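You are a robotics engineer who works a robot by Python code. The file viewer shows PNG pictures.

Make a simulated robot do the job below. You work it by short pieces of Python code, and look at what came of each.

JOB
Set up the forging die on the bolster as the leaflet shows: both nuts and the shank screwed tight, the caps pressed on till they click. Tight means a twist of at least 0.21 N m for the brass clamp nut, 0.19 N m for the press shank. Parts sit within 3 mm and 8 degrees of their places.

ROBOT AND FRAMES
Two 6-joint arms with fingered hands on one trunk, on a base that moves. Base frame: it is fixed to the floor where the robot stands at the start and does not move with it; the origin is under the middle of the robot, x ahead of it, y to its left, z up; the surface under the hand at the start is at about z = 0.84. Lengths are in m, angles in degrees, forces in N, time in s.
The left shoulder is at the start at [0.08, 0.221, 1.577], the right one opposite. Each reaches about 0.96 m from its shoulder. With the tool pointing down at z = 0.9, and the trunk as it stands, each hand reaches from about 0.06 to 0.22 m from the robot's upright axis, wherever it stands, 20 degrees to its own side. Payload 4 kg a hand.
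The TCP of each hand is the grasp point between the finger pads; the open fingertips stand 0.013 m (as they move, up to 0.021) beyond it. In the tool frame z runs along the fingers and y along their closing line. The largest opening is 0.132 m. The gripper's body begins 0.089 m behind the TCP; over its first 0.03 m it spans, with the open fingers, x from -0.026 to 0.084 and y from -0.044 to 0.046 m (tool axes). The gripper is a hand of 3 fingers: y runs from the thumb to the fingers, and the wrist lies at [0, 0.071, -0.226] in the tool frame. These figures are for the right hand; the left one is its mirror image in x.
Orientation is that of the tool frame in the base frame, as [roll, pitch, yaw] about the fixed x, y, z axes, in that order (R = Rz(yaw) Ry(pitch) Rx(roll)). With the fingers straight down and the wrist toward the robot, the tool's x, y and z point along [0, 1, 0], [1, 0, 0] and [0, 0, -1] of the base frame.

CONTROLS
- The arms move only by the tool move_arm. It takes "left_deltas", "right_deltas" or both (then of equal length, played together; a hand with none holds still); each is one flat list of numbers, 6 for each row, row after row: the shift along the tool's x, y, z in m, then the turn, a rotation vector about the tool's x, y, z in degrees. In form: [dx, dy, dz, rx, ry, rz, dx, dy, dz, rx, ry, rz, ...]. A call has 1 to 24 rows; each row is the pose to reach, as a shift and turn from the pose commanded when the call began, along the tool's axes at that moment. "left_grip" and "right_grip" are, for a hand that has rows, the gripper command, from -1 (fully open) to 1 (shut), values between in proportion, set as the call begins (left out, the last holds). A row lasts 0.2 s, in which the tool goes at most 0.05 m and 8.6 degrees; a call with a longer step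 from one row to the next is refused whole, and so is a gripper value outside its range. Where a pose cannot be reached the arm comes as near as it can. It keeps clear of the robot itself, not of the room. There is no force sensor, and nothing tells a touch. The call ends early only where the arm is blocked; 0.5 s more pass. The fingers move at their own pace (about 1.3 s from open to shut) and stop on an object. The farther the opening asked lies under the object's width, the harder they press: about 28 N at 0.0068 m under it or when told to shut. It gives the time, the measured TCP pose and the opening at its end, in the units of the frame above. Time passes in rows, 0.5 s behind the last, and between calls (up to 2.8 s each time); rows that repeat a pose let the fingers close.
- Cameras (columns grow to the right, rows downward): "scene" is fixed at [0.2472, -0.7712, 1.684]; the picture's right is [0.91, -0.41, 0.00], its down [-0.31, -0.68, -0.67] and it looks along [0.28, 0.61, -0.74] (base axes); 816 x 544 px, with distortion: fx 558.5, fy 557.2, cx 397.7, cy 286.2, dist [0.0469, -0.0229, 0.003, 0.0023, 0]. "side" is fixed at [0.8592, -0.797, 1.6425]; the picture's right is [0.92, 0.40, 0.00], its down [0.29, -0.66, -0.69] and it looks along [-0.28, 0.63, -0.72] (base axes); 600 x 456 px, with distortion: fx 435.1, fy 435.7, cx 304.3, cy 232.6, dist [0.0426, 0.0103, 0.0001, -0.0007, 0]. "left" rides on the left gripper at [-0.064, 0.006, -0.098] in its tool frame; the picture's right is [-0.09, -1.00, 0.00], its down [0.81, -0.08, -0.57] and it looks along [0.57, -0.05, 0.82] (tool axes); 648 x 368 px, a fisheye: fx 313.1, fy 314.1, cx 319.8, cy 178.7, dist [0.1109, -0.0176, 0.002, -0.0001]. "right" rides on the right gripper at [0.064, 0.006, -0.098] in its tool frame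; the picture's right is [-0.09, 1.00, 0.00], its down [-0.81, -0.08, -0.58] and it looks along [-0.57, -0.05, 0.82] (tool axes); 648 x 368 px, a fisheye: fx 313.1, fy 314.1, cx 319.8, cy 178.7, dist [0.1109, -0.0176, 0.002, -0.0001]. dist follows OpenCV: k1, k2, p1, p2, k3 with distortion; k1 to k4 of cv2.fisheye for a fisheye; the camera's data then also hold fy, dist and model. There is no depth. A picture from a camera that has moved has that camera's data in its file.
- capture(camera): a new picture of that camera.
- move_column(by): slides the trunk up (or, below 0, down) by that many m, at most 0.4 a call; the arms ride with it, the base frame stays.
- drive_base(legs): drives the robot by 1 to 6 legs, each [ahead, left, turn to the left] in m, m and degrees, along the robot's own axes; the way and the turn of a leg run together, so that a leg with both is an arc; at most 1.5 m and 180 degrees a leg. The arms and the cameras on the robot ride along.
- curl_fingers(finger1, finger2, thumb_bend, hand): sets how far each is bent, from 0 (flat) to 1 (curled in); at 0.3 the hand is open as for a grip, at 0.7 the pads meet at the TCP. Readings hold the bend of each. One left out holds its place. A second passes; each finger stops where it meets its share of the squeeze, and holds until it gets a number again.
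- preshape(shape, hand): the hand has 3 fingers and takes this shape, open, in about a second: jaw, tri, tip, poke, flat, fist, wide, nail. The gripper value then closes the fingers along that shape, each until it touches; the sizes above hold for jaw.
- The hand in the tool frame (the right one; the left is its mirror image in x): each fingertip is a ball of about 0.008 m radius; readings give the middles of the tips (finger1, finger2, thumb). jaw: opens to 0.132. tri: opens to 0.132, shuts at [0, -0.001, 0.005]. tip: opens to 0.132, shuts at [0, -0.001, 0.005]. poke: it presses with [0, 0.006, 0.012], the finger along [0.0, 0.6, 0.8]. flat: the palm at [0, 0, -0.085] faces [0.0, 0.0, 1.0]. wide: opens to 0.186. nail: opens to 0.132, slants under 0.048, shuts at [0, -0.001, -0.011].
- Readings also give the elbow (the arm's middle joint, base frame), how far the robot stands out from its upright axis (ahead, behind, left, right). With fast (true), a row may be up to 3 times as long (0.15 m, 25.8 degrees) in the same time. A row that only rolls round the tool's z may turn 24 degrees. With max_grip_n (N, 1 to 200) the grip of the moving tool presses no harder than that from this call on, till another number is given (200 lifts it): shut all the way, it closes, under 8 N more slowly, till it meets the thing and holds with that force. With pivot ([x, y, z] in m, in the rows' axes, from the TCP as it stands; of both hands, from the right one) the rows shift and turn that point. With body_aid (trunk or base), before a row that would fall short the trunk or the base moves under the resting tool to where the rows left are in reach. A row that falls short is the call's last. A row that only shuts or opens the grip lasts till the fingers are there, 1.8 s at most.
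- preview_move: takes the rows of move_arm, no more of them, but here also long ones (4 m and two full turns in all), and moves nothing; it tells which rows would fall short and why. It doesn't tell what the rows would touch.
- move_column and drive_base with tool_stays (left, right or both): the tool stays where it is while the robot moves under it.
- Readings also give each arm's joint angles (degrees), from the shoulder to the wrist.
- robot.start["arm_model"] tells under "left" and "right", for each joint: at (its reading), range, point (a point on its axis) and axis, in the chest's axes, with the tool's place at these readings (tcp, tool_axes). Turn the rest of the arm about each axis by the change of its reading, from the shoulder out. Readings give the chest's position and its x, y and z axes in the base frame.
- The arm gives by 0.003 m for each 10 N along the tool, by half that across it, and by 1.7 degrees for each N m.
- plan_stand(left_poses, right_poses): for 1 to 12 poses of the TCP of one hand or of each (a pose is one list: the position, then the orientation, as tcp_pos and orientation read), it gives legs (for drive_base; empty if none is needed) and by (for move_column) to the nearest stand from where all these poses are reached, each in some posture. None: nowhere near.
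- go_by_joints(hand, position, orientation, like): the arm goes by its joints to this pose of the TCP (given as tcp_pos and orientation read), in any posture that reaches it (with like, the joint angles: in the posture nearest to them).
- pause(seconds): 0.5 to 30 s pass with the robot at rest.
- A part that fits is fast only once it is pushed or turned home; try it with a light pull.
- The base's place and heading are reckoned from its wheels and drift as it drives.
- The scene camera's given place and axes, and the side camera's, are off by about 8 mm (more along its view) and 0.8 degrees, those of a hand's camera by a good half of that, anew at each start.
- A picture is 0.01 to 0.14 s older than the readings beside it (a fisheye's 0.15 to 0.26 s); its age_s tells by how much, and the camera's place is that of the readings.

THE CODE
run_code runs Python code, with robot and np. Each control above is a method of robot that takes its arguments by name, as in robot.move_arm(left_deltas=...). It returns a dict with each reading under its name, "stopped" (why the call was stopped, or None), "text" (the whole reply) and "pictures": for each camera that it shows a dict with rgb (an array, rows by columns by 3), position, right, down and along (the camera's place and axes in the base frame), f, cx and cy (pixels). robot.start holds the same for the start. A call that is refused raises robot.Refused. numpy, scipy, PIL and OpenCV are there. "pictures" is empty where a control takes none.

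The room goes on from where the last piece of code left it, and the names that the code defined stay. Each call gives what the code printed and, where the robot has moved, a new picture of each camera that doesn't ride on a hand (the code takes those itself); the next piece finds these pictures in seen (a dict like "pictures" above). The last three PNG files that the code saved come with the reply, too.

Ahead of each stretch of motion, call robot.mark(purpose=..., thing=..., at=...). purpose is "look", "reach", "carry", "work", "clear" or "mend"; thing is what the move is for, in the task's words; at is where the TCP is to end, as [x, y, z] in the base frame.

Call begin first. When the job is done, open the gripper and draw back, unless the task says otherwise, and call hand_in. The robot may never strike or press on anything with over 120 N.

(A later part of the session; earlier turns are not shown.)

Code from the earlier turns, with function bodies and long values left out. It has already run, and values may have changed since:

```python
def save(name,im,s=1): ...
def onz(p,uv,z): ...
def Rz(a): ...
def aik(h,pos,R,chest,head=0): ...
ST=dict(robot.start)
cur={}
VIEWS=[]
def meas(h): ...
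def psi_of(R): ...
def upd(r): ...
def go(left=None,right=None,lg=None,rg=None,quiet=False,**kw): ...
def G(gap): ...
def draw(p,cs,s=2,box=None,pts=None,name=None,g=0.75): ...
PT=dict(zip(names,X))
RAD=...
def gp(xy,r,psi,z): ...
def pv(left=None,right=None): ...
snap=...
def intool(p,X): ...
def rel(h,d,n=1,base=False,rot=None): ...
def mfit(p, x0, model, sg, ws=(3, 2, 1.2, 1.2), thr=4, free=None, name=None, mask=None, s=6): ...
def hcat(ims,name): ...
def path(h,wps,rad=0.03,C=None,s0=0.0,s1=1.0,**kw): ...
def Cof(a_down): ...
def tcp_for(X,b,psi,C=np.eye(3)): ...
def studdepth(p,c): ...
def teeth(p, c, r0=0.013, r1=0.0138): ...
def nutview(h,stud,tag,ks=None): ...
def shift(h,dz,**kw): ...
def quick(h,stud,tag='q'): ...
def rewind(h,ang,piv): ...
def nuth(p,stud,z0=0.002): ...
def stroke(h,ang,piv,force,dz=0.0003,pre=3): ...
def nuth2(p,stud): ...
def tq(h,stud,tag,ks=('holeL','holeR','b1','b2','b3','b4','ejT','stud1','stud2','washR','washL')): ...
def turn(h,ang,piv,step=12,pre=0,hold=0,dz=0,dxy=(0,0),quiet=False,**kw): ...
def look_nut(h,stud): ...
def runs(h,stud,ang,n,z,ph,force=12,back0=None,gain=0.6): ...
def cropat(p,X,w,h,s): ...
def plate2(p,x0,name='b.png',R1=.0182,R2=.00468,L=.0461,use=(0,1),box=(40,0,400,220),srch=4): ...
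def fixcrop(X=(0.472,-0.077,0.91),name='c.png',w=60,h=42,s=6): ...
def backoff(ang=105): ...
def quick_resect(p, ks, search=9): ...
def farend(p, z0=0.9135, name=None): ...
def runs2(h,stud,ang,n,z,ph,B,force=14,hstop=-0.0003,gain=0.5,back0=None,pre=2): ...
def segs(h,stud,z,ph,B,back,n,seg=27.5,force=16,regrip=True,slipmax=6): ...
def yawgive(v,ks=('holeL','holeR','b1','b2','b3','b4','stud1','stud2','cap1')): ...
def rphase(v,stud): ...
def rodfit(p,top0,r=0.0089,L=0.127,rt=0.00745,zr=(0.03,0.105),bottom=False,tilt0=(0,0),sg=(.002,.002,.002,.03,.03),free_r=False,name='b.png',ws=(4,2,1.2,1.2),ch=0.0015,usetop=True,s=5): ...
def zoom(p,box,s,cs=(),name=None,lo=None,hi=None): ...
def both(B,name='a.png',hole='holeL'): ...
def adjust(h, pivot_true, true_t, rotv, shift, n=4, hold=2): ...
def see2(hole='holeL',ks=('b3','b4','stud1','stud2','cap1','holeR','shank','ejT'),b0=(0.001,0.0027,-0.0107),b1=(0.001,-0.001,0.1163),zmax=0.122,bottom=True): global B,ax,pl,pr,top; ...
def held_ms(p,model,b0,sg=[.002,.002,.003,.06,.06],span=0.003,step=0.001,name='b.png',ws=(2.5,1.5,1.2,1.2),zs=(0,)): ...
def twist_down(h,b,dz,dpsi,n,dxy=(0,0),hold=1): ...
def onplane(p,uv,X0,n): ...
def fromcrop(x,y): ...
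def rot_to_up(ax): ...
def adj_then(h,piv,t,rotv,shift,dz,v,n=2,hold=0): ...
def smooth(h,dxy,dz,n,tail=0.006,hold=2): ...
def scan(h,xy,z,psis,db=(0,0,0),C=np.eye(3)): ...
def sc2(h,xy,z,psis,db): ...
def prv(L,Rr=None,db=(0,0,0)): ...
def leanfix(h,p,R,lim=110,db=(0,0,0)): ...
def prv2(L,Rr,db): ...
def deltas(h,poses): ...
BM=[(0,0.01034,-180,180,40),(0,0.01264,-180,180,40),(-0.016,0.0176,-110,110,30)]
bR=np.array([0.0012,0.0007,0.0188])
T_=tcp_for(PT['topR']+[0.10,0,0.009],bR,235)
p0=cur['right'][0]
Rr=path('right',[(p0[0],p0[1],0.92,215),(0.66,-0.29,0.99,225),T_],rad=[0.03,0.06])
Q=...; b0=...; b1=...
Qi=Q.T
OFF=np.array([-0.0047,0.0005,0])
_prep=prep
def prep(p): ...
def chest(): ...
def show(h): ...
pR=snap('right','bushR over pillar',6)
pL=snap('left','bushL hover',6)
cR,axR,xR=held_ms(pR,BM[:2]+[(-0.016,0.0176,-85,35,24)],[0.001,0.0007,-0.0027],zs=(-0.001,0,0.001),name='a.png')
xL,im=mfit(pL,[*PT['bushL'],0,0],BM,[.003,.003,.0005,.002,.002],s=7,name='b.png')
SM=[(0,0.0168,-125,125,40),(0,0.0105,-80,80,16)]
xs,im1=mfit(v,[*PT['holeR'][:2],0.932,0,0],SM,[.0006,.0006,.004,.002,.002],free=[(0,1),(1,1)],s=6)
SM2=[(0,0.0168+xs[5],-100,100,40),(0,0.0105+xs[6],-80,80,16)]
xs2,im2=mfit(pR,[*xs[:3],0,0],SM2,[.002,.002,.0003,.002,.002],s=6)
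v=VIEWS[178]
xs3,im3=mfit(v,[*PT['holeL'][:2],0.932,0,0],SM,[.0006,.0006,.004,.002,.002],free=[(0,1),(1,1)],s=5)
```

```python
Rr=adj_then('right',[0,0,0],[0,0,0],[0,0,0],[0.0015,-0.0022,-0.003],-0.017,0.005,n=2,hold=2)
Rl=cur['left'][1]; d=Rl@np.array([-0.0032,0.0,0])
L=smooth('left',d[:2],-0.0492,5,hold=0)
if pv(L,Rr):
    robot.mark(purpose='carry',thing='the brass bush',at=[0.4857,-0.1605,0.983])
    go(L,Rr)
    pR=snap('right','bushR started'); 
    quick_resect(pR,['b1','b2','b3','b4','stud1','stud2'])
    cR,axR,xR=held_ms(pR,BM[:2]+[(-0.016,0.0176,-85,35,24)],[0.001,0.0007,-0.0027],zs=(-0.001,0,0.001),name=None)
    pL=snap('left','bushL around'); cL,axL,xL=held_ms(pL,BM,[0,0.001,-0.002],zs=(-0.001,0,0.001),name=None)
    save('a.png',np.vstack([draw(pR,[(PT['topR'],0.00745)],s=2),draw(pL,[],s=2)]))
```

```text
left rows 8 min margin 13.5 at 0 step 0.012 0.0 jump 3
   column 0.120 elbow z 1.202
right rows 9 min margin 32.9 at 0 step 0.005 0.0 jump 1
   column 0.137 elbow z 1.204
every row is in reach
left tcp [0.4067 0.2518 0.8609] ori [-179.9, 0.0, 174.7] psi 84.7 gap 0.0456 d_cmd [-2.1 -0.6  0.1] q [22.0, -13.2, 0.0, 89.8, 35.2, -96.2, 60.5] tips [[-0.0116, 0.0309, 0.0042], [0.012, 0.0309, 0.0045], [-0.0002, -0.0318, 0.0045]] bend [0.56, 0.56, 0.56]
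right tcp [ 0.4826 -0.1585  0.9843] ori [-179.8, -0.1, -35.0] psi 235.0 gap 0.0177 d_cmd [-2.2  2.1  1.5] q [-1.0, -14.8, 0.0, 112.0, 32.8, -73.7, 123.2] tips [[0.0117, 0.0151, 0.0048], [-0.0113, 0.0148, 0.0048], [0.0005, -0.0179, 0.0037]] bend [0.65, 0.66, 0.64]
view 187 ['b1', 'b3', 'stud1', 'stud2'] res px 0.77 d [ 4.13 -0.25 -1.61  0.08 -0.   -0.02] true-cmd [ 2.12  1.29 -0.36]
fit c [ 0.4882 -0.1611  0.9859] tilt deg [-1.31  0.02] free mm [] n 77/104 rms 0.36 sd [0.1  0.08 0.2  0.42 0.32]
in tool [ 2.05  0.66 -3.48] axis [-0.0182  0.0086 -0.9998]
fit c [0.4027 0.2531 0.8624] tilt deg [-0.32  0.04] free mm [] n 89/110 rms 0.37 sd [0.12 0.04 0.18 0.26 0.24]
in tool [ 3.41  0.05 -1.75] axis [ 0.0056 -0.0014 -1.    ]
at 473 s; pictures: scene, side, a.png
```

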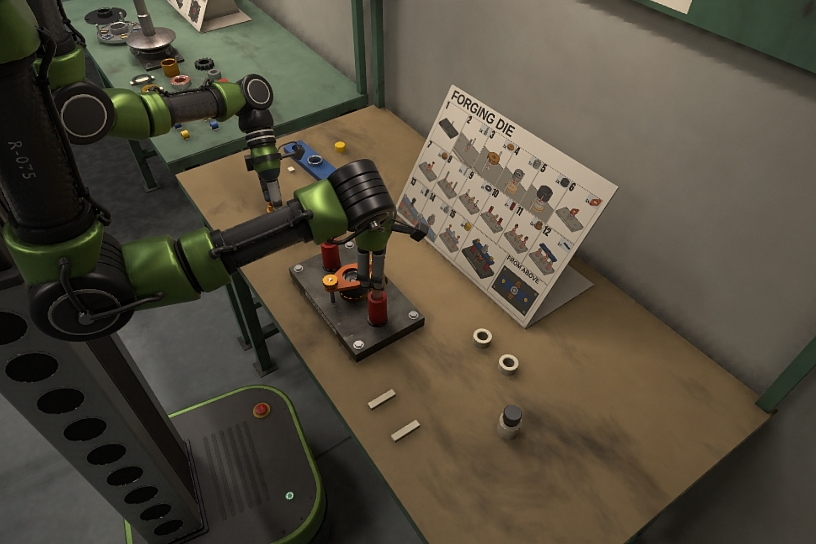

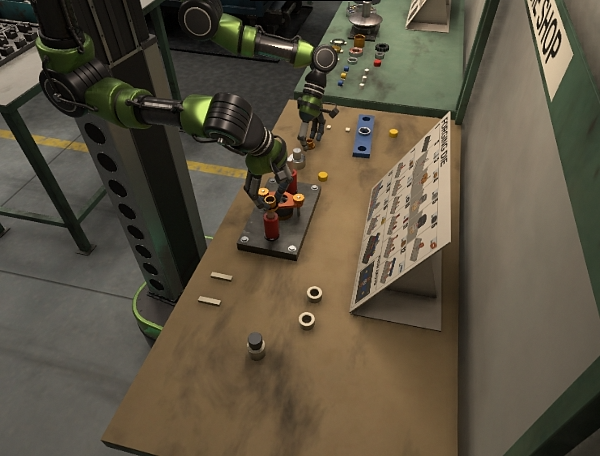

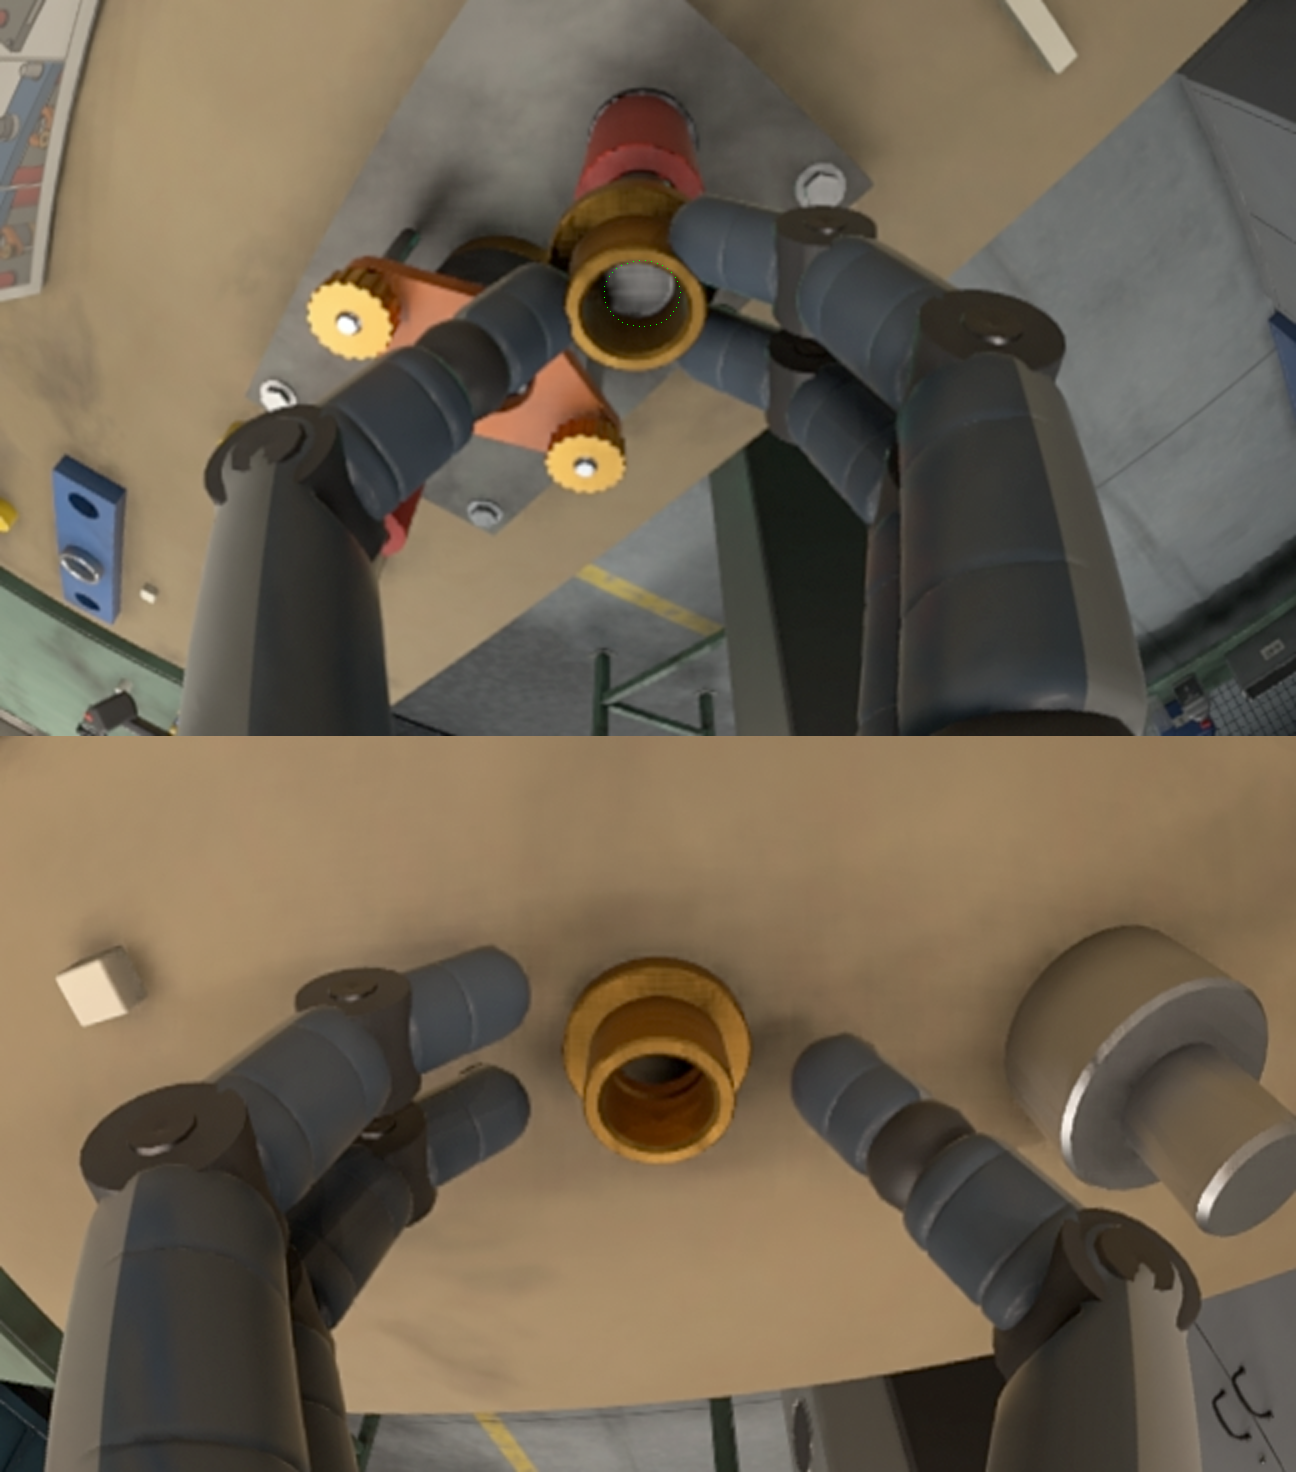

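```python
OFF=np.array([-0.0004,-0.0002,0])
for h in cur: cur[h]=(cur[h][0]+[0.0027,0,0],cur[h][1])
def chest(): return np.array([0.083,0.0,ST['chest position'][2]]),0.1
Rr=smooth('right',[-0.0011,-0.0003],-0.0325,5,tail=0.005,hold=1)
d=cur['left'][1]@np.array([0.0031,-0.0006,0]); L=rel('left',[d[0],d[1],-0.0002],1,base=True)
if pv(L,Rr):
    go(L,Rr,lg=1,max_grip_n=9)
    pR=snap('right','bushR down'); quick_resect(pR,['b1','b2','b3','b4','stud1','stud2'])
    cR,axR,xR=held_ms(pR,BM[:2]+[(-0.016,0.0176,-85,35,24)],[0.001,0.0007,-0.0027],zs=(-0.001,0,0.001),name=None)
    pL=snap('left','bushL gripped'); cL,axL,xL=held_ms(pL,BM,[0,0.001,-0.002],zs=(-0.001,0,0.001),name=None)
    save('a.png',np.vstack([draw(pR,[(PT['topR'],0.00745)],s=2),draw(pL,[],s=2)]))
    fixcrop((0.4857,-0.1605,0.93),w=50,h=50,s=6)
```

```text
left rows 1 min margin 19.3 at 0 step 0.003 0.0 jump 0
   column 0.129 elbow z 1.204
right rows 9 min margin 36.7 at 0 step 0.007 0.0 jump 1
   column 0.136 elbow z 1.205
every row is in reach
left tcp [0.4083 0.2509 0.8609] ori [-179.9, 0.0, 174.7] psi 84.7 gap 0.0189 d_cmd [-0.  -1.2  0.3] q [22.2, -13.7, 0.0, 90.2, 35.1, -96.2, 60.3] tips [[-0.0122, 0.017, 0.0048], [0.0116, 0.0168, 0.005], [-0.0009, -0.0169, 0.0037]] bend [0.65, 0.65, 0.64]
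right tcp [ 0.4863 -0.1608  0.9516] ori [-179.8, -0.1, -35.0] psi 235.0 gap 0.0181 d_cmd [-0.1  0.1  1.3] q [-0.9, -14.9, 0.0, 106.7, 33.9, -69.3, 119.9] tips [[0.0117, 0.0151, 0.0048], [-0.0113, 0.0148, 0.0048], [0.0005, -0.0179, 0.0037]] bend [0.65, 0.66, 0.64]
view 189 ['b3', 'stud1', 'stud2'] res px 0.05 d [ 0.06  0.96  0.31 -0.01  0.02 -0.07] true-cmd [-0.46  0.84  1.54]
fit c [ 0.4867 -0.161   0.9544] tilt deg [-0.22  1.04] free mm [] n 60/104 rms 0.43 sd [0.11 0.1  0.26 0.45 0.35]
in tool [ 1.13  0.3  -2.52] axis [-0.0117 -0.0161 -0.9998]
fit c [0.4076 0.2535 0.8638] tilt deg [-1.01  2.1 ] free mm [] n 82/110 rms 0.38 sd [0.12 0.03 0.19 0.32 0.28]
in tool [-0.33  2.08 -3.57] axis [ 0.0201  0.033  -0.9993]
at 475 s; pictures: scene, side, a.png, c.png
```

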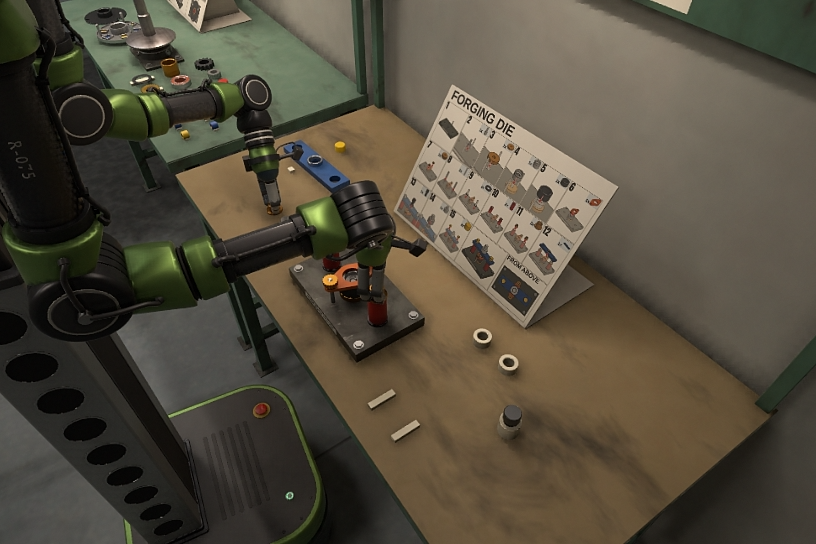

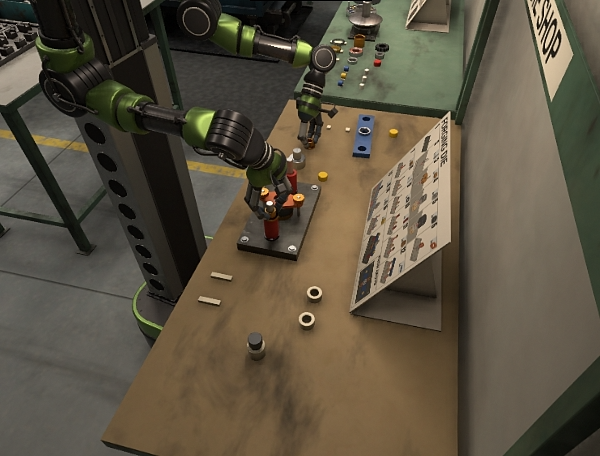

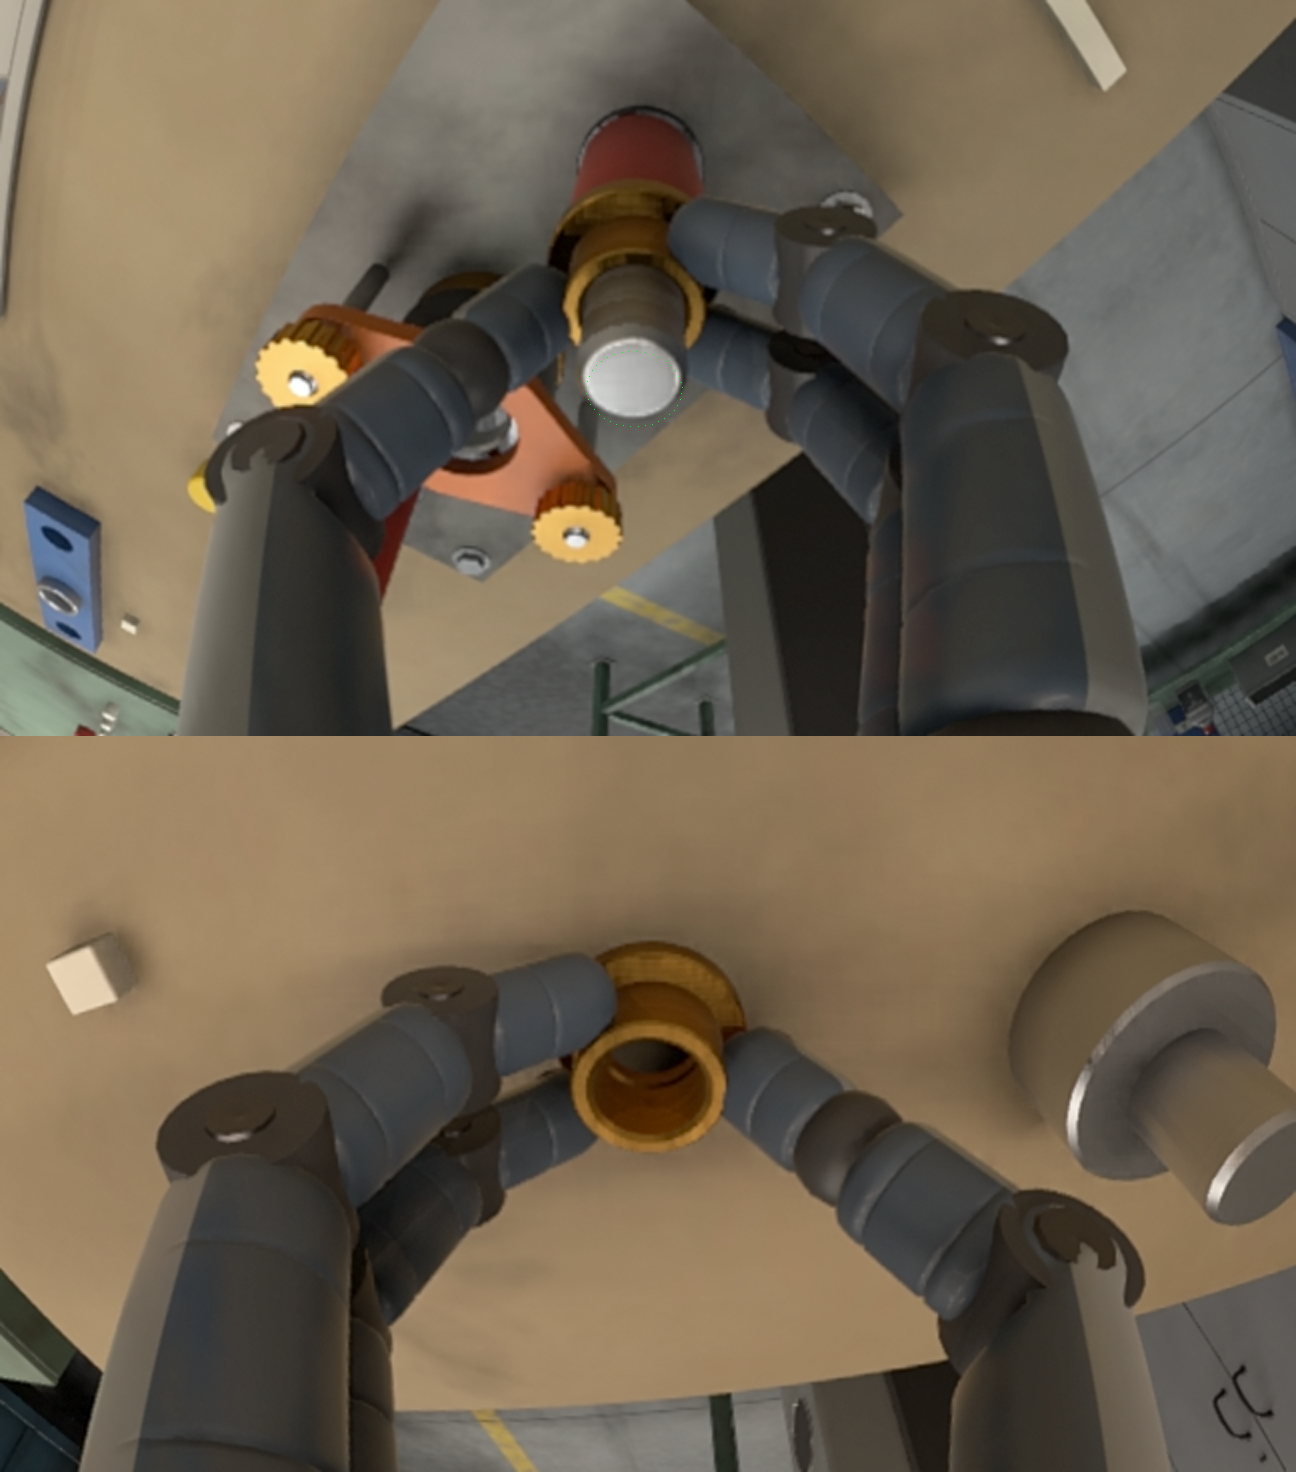

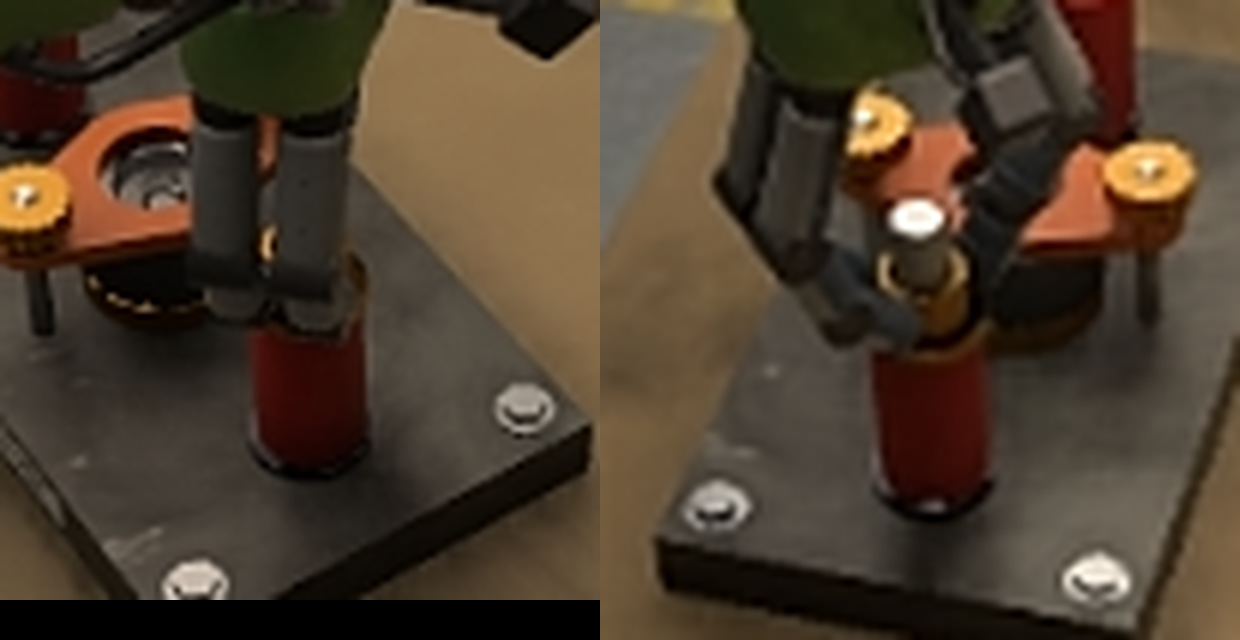

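```python
CL=Cof(np.array([-0.008,-0.026,1.0])); bL=np.array([0.0,0.0013,0.0192])
TL=tcp_for(PT['topL']+[0.0005+0.0005,0.0003+0.0004,0.0075],bL,85,CL)
p0=cur['left'][0]
L=path('left',[(p0[0],p0[1],0.93,85),(0.44,0.13,1.012,85),(TL[0],TL[1],1.012,85),TL],rad=[0.035,0.06,0.01],C=CL,s0=0.2,s1=0.8,vs=0.04); L+=[L[-1]]*3
p0=cur['right'][0]; gR=gp(PT['punch'],0.0135,215,0.925)
Rr=[cur['right']]*2+path('right',[(p0[0],p0[1],1.012,235),(gR[0]-0.01,gR[1]+0.03,0.98,217),gR],rad=[0.02,0.05],vs=0.042); Rr+=[Rr[-1]]*2
print(len(L),len(Rr),[np.round(p,3).tolist() for p,R in Rr[:8]])
if pv(L,Rr):
    robot.mark(purpose='carry',thing='the second brass bush',at=[float(v) for v in TL[:3]])
    go(L,Rr,rg=G(0.044))
    pL=snap('left','bushL over pillar',6); quick_resect(pL,['b1','b3','b4','stud1','stud2','ejT','cap1','topR'])
    cL,axL,xL=held_ms(pL,BM,[0,0.002,-0.0025],zs=(-0.001,0,0.001),name='b.png'); print('bottom',cL-axL*0.0215,PT['topL'])
    xs2,im2=mfit(pL,[*xs3[:3],0,0],SM2,[.002,.002,.0003,.002,.002],s=6); print(xs3[:3])
    pR=snap('right','punch hover',6)
    save('a.png',np.vstack([draw(pL,[(PT[k],RAD[k]) for k in ['topL','b1','b3','b4','stud1','stud2','ejT','cap1']],s=2),draw(pR,[(PT['punch'],0.0128)],s=2)]))
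```

```text
14 15 [[0.486, -0.161, 0.95], [0.486, -0.161, 0.95], [0.486, -0.161, 0.973], [0.489, -0.169, 1.009], [0.505, -0.207, 1.006], [0.52, -0.246, 1.001], [0.535, -0.285, 0.996], [0.55, -0.324, 0.991]]
left rows 14 min margin 11.2 at 2 step 0.038 0.3 jump 8
   column 0.115 elbow z 1.201
right rows 15 min margin 32.1 at 3 step 0.042 2.8 jump 8
   column 0.136 elbow z 1.201
every row is in reach
left tcp [0.457  0.0043 1.0014] ori [178.5, -0.4, 174.7] psi 84.7 gap 0.0189 d_cmd [-1.9 -1.6 -0.3] q [-26.5, -6.7, 0.0, 108.0, 35.6, -86.3, 113.8] tips [[-0.0122, 0.017, 0.0048], [0.0116, 0.0168, 0.005], [-0.0009, -0.0169, 0.0037]] bend [0.65, 0.65, 0.64]
right tcp [ 0.5949 -0.4421  0.9275] ori [-179.9, -0.1, -54.9] psi 215.1 gap 0.044 d_cmd [ 0.5 -1.1  2.5] q [34.7, 12.3, 0.0, 73.2, 39.1, -73.6, 102.7] tips [[0.0118, 0.0298, 0.0039], [-0.0121, 0.0301, 0.0043], [-0.0002, -0.0315, 0.0039]] bend [0.57, 0.57, 0.56]
view 191 ['b1', 'stud1', 'ejT'] res px 0.71 d [ 0.23 -0.47 -1.    0.23 -0.15 -0.  ] true-cmd [-2.5  -2.45 -1.32]
fit c [0.4569 0.0054 1.0034] tilt deg [1.52 0.09] free mm [] n 73/110 rms 0.42 sd [0.11 0.03 0.17 0.32 0.37]
in tool [-0.32  2.1  -2.95] axis [-0.023   0.0353 -0.9991]
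bottom [0.4563 0.0054 0.9819] [0.4579 0.007  0.975 ]
fit c [0.4578 0.0071 0.9317] tilt deg [-0.01  0.  ] free mm [] n 52/56 rms 0.31 sd [0.09 0.05 0.27 0.11 0.11]
[0.458  0.0075 0.9318]
at 479 s; pictures: scene, side, b.png, a.png
```

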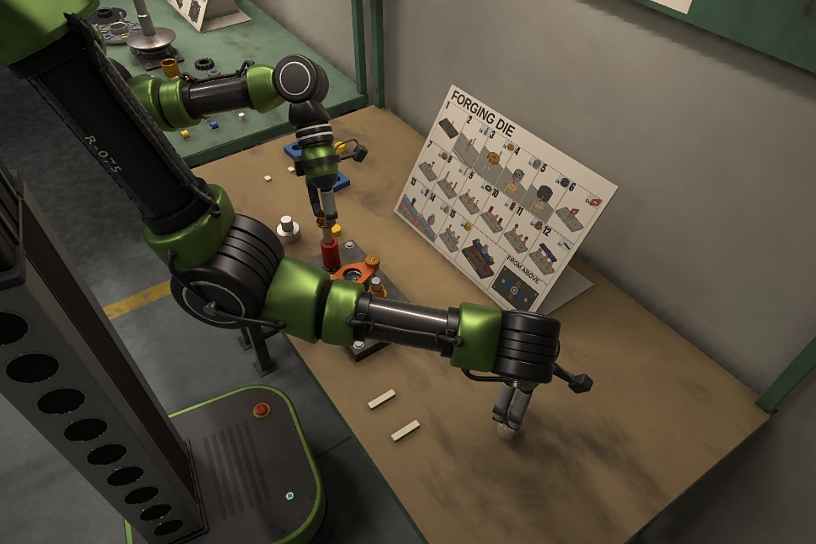

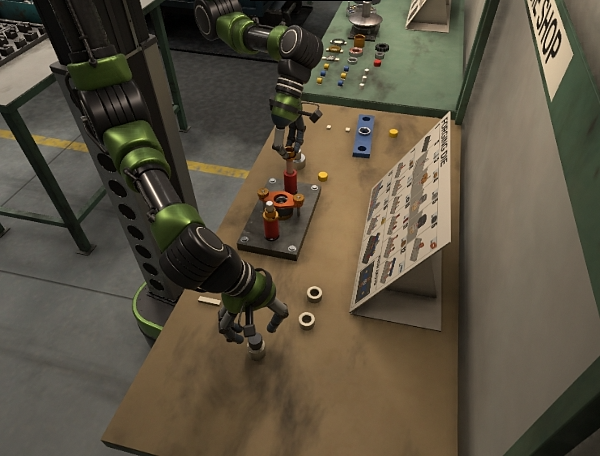

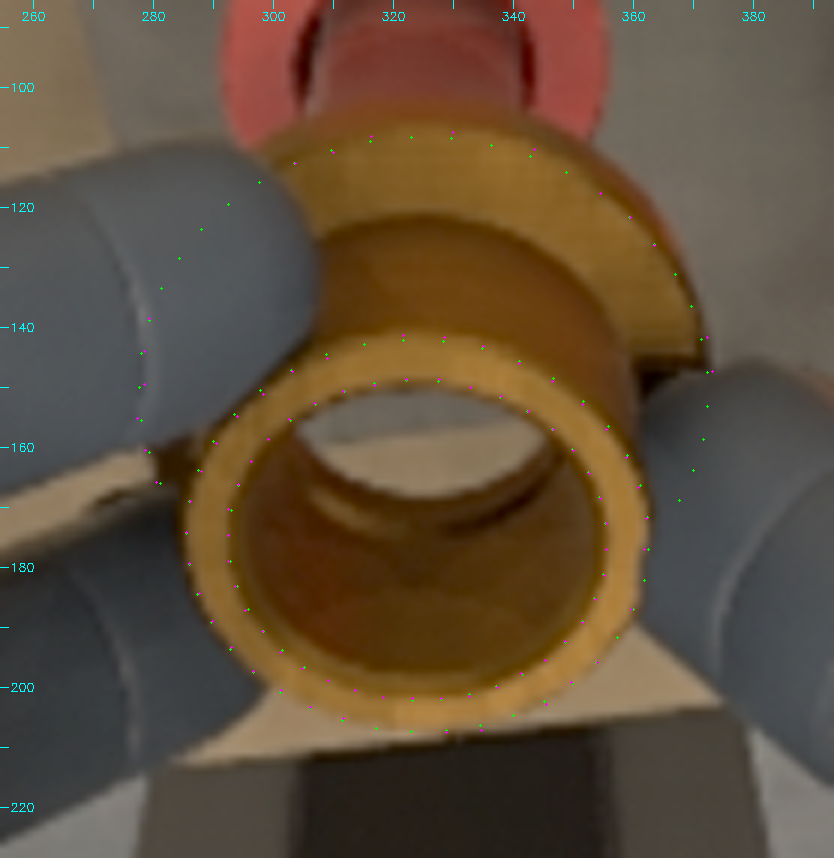

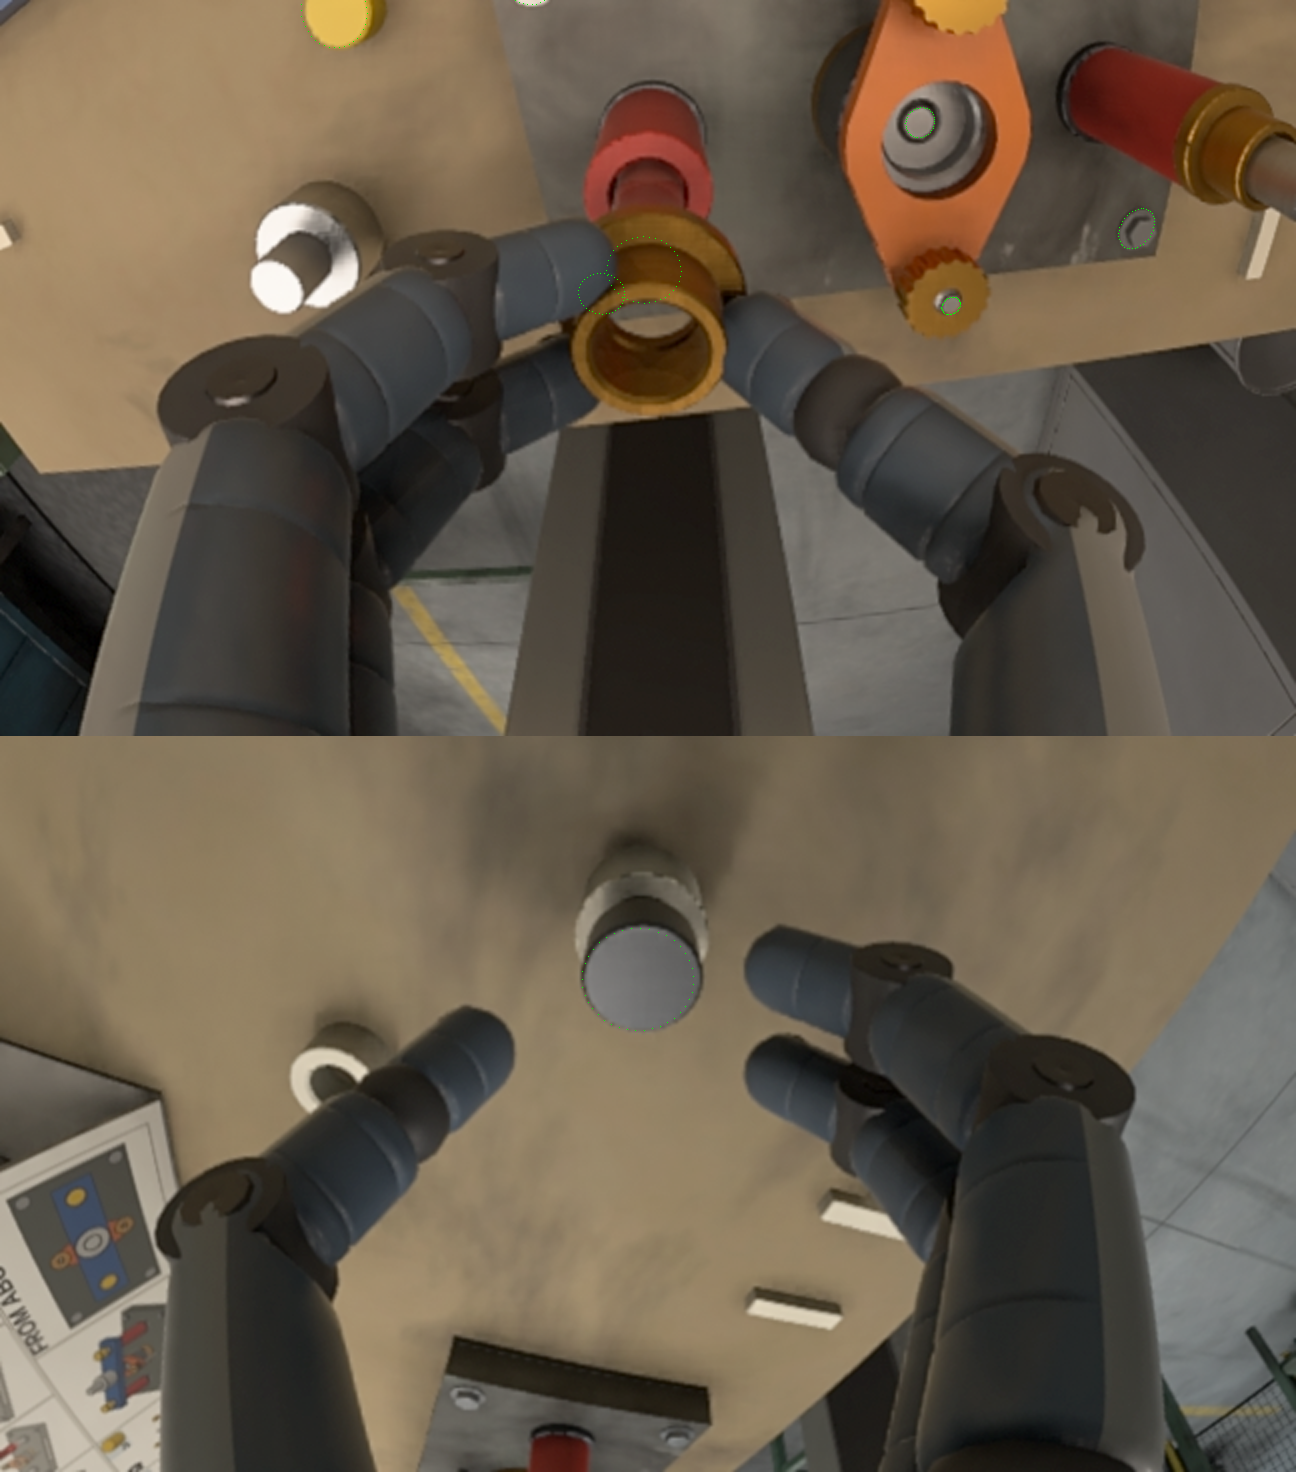

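```python
a=zoom(pR,(275,35,370,160),7)
v=VIEWS[181]; print(v['h'],v['tag'])
b=zoom(v,(20,0,140,105),7)
v2=VIEWS[180]; print(v2['h'],v2['tag'])
c=zoom(v2,(555,95,648,215),7)
hcat([a,b,c],'a.png')
fixcrop(PT['punch']-[0,0,0.02],w=30,h=35,s=10)
```

```text
left to bushL
right bushR hover
at 479 s; pictures: c.png
```

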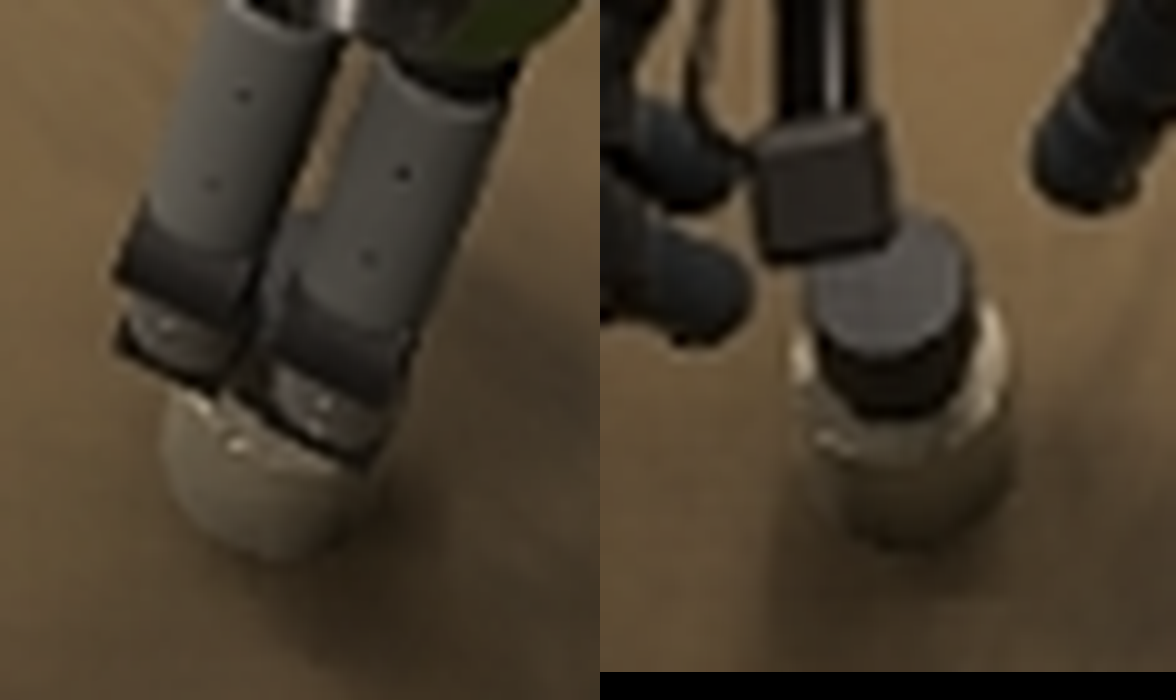

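View /workdir/runs/start0/a.png

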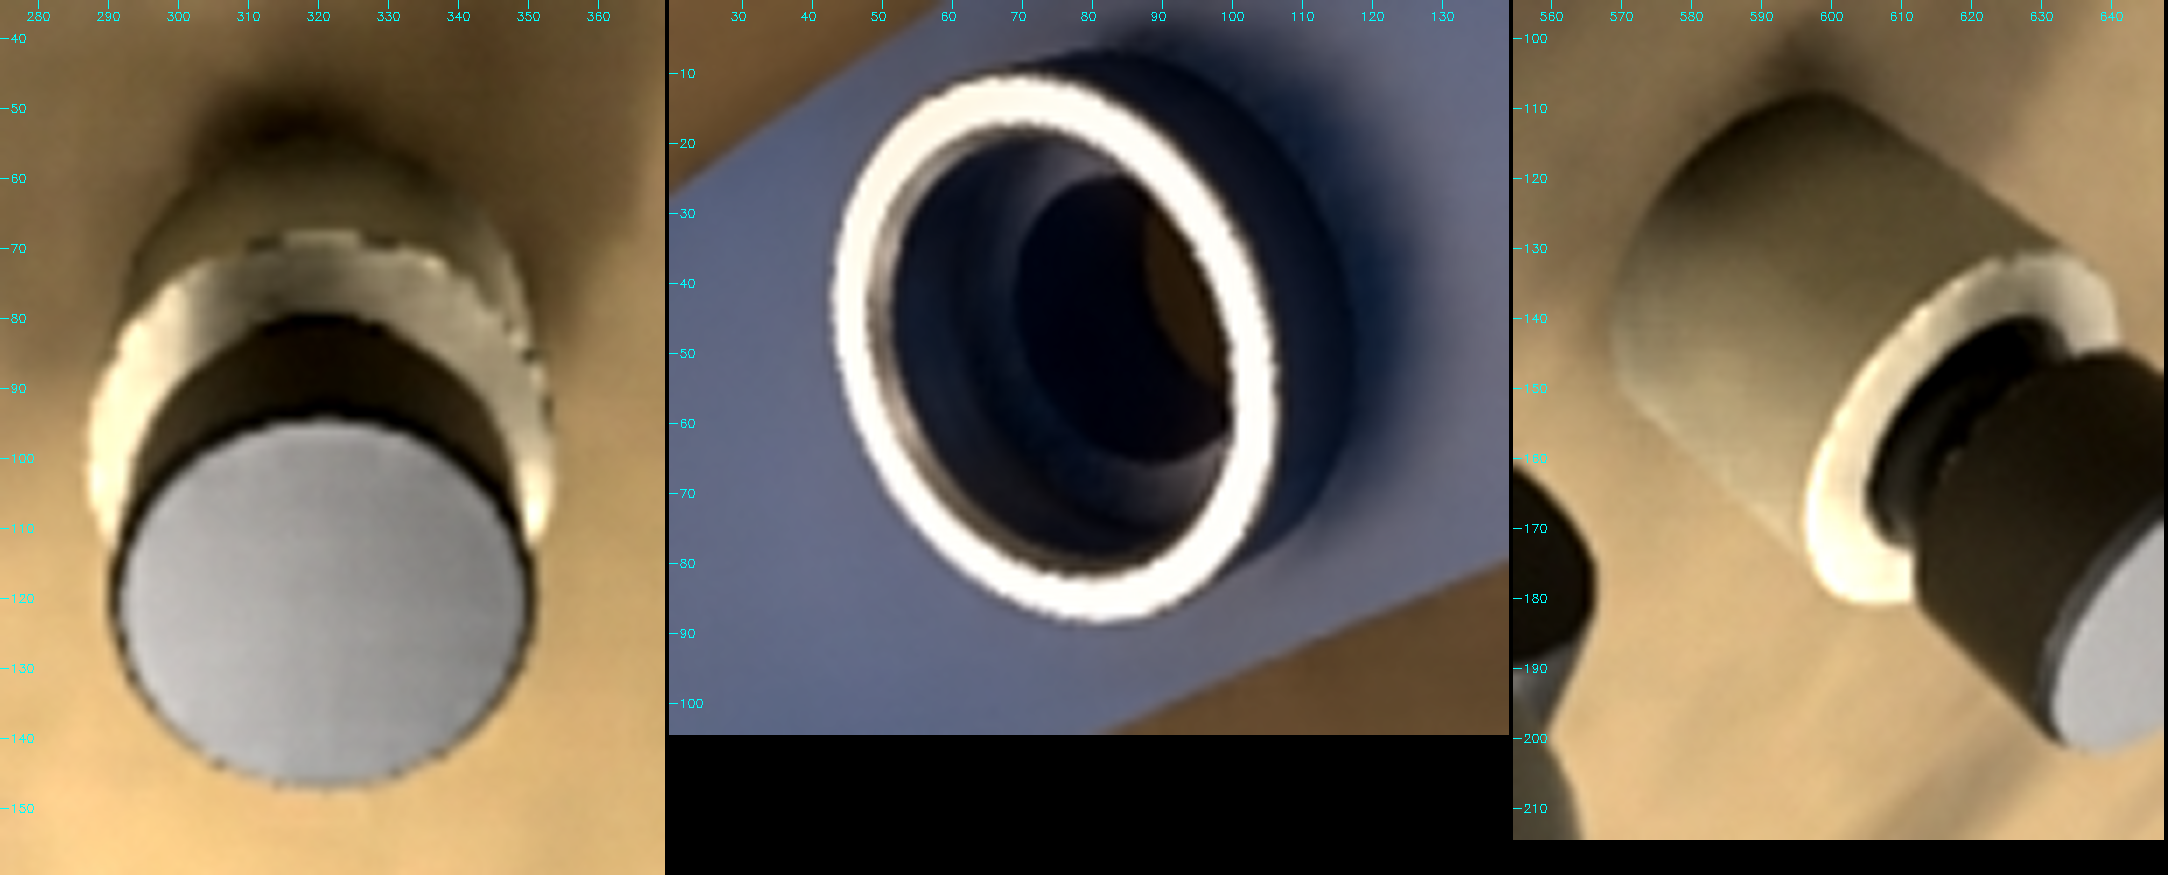

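```python
PM=[(0,0.0128,-180,180,40),(-0.001,0.0136,-90,90,20),(-0.017,0.0136,-55,55,16)]
xp,im1=mfit(pR,[*PT['punch'],0,0],PM,[.003,.003,.0005,.002,.002],free=[(0,1),([1,2],1),(2,0)],s=6)
print(intool(pR,xp[:3])*1000,pR['t'])
c=xp[:3]
im2=zoom(VIEWS[180],(555,95,648,215),6,cs=[(c,0.0128),(c-[0,0,0.017],0.0136),([*c[:2],0.871],0.017),([*c[:2],0.871],0.0105),([*c[:2],0.841],0.017)])
v=VIEWS[181]
c0=onz(v,(74.5,49),0.867); print(c0)
BoM=[(0,0.0175,-180,180,40),(0,0.0145,-180,180,40),(-0.010,0.0175,-60,60,14),(-0.013,0.0105,120,240,14)]
xb,im3=mfit(v,[*c0,0,0],BoM,[.004,.004,.0005,.002,.002],free=[([0,2],1),(1,1),(2,0),(3,0),(3,1)],s=6,ws=(4,3,2,1.2,1.2))
hcat([im1,im2,im3],'a.png')
```

```text
fit c [ 0.5924 -0.4422  0.896 ] tilt deg [-0.    0.01] free mm [ 0.49 -0.53 -5.7 ] n 65/76 rms 0.34 sd [0.13 0.21 0.5  0.11 0.11]
[-1.0808  1.7897 31.2662] [ 0.5945 -0.4421  0.9273]
[0.5478 0.3679 0.867 ]
fit c [0.5472 0.369  0.867 ] tilt deg [0.02 0.  ] free mm [ 1.09  0.99 -0.13  3.03 -0.14] n 108/108 rms 0.17 sd [0.08 0.44 0.5  0.11 0.11]
at 479 s; pictures: a.png
```

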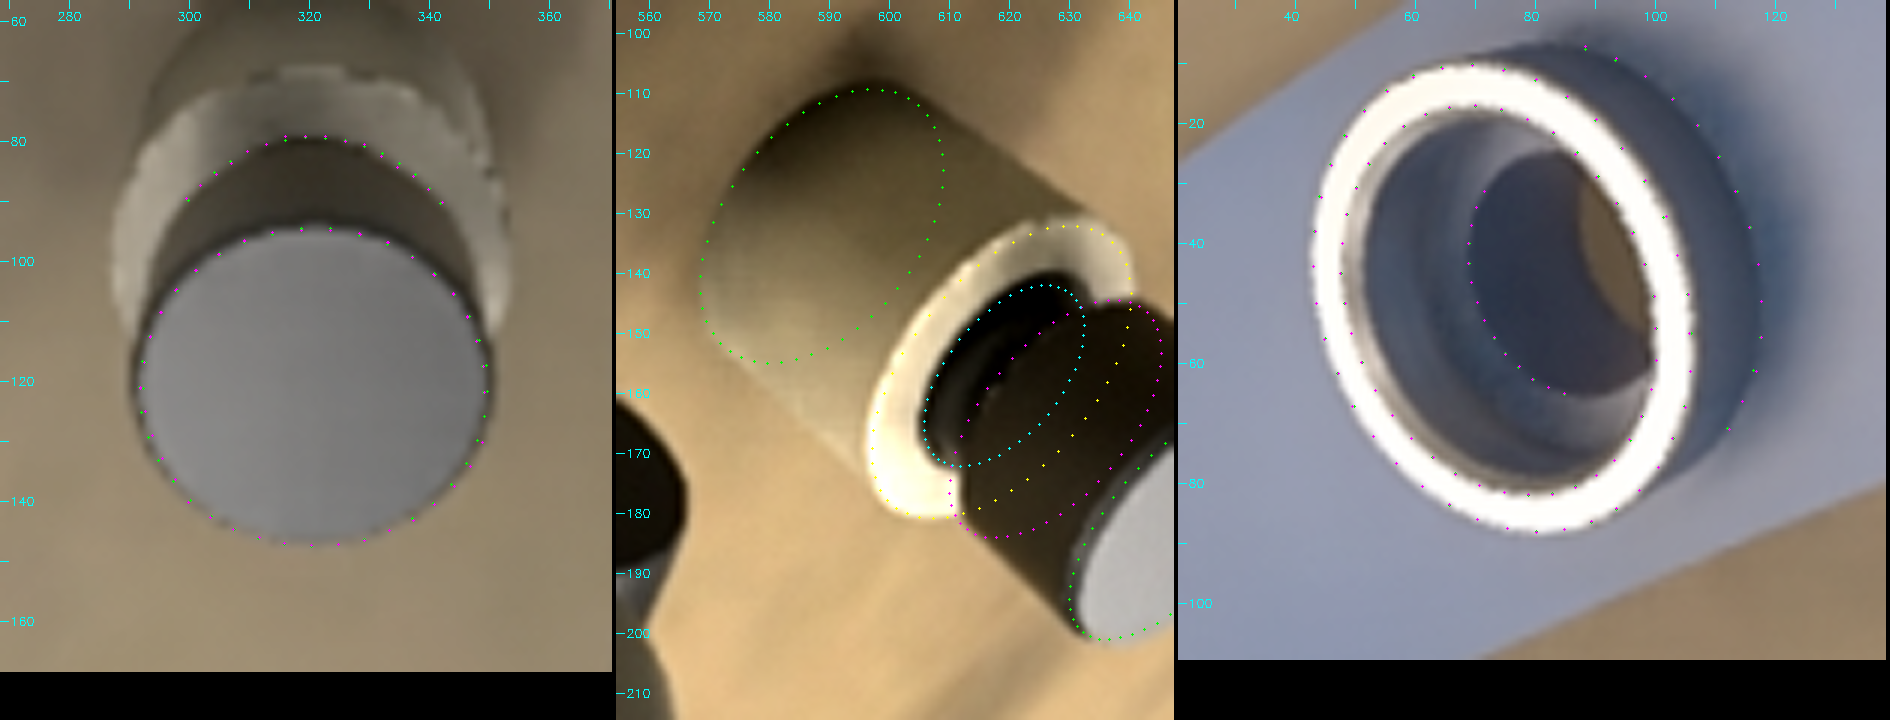

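```python
L=adj_then('left',[0,0,0],[0,0,0],[0,0,0],[0.0018,0.0013,-0.002],-0.016,0.005,n=2,hold=2)
d=cur['right'][1]@np.array([-0.0013,0.0006,0]); Rr=smooth('right',d[:2],-0.0322,4,hold=0)
if pv(L,Rr):
    go(L,Rr)
    pL=snap('left','bushL started'); quick_resect(pL,['b1','b3','b4','stud1','stud2','ejT','cap1','topR'])
    cL,axL,xL=held_ms(pL,BM,[0,0.002,-0.0025],zs=(-0.001,0,0.001),name='b.png'); print('bottom',cL-axL*0.0215,PT['topL'])
    pR=snap('right','punch around'); PM=[(0,0.0132,-180,180,40),(-0.0175,0.0139,-55,55,16)]
    cR,axR,xR=held_ms(pR,PM,[0.0003,0.001,-0.001],zs=(0,),name='c.png')
    save('a.png',np.vstack([draw(pL,[(PT['topL'],0.00745)],s=2),draw(pR,[],s=2)]))
```

```text
left rows 8 min margin 28.5 at 0 step 0.005 0.0 jump 1
   column 0.171 elbow z 1.200
right rows 7 min margin 43.1 at 0 step 0.009 0.0 jump 2
   column 0.294 elbow z 1.222
every row is in reach
left tcp [0.4585 0.0041 0.9838] ori [178.5, -0.4, 174.7] psi 84.7 gap 0.0186 d_cmd [-2.2 -3.1  0.1] q [-26.1, -6.7, 0.0, 105.1, 35.8, -84.1, 111.8] tips [[-0.0116, 0.0151, 0.0049], [0.0116, 0.0168, 0.005], [0.0, -0.0168, 0.0039]] bend [0.65, 0.65, 0.64]
right tcp [ 0.5929 -0.4411  0.8953] ori [-179.9, -0.1, -54.8] psi 215.2 gap 0.044 d_cmd [-0.3 -0.8  2.5] q [34.7, 13.4, 0.0, 66.2, 40.4, -69.0, 98.6] tips [[0.0118, 0.0298, 0.0039], [-0.0121, 0.0301, 0.0043], [-0.0002, -0.0315, 0.0039]] bend [0.57, 0.57, 0.56]
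view 193 ['b1', 'ejT'] res px 0.10 d [-0.5  -1.15 -3.6   0.06 -0.01 -0.03] true-cmd [-3.29 -3.17 -3.27]
fit c [0.4578 0.0058 0.9834] tilt deg [0.98 0.02] free mm [] n 82/110 rms 0.37 sd [0.12 0.04 0.19 0.33 0.38]
in tool [-0.23  1.84 -2.93] axis [-0.0107  0.0296 -0.9995]
bottom [0.4574 0.0058 0.9619] [0.4579 0.007  0.975 ]
fit c [ 0.5918 -0.4428  0.8969] tilt deg [-0.01  0.48] free mm [] n 45/56 rms 0.31 sd [0.08 0.12 0.27 0.39 0.35]
in tool [ 1.23  1.07 -1.38] axis [-0.0065 -0.0071 -1.    ]
at 480 s; pictures: scene, side, b.png, c.png, a.png
```

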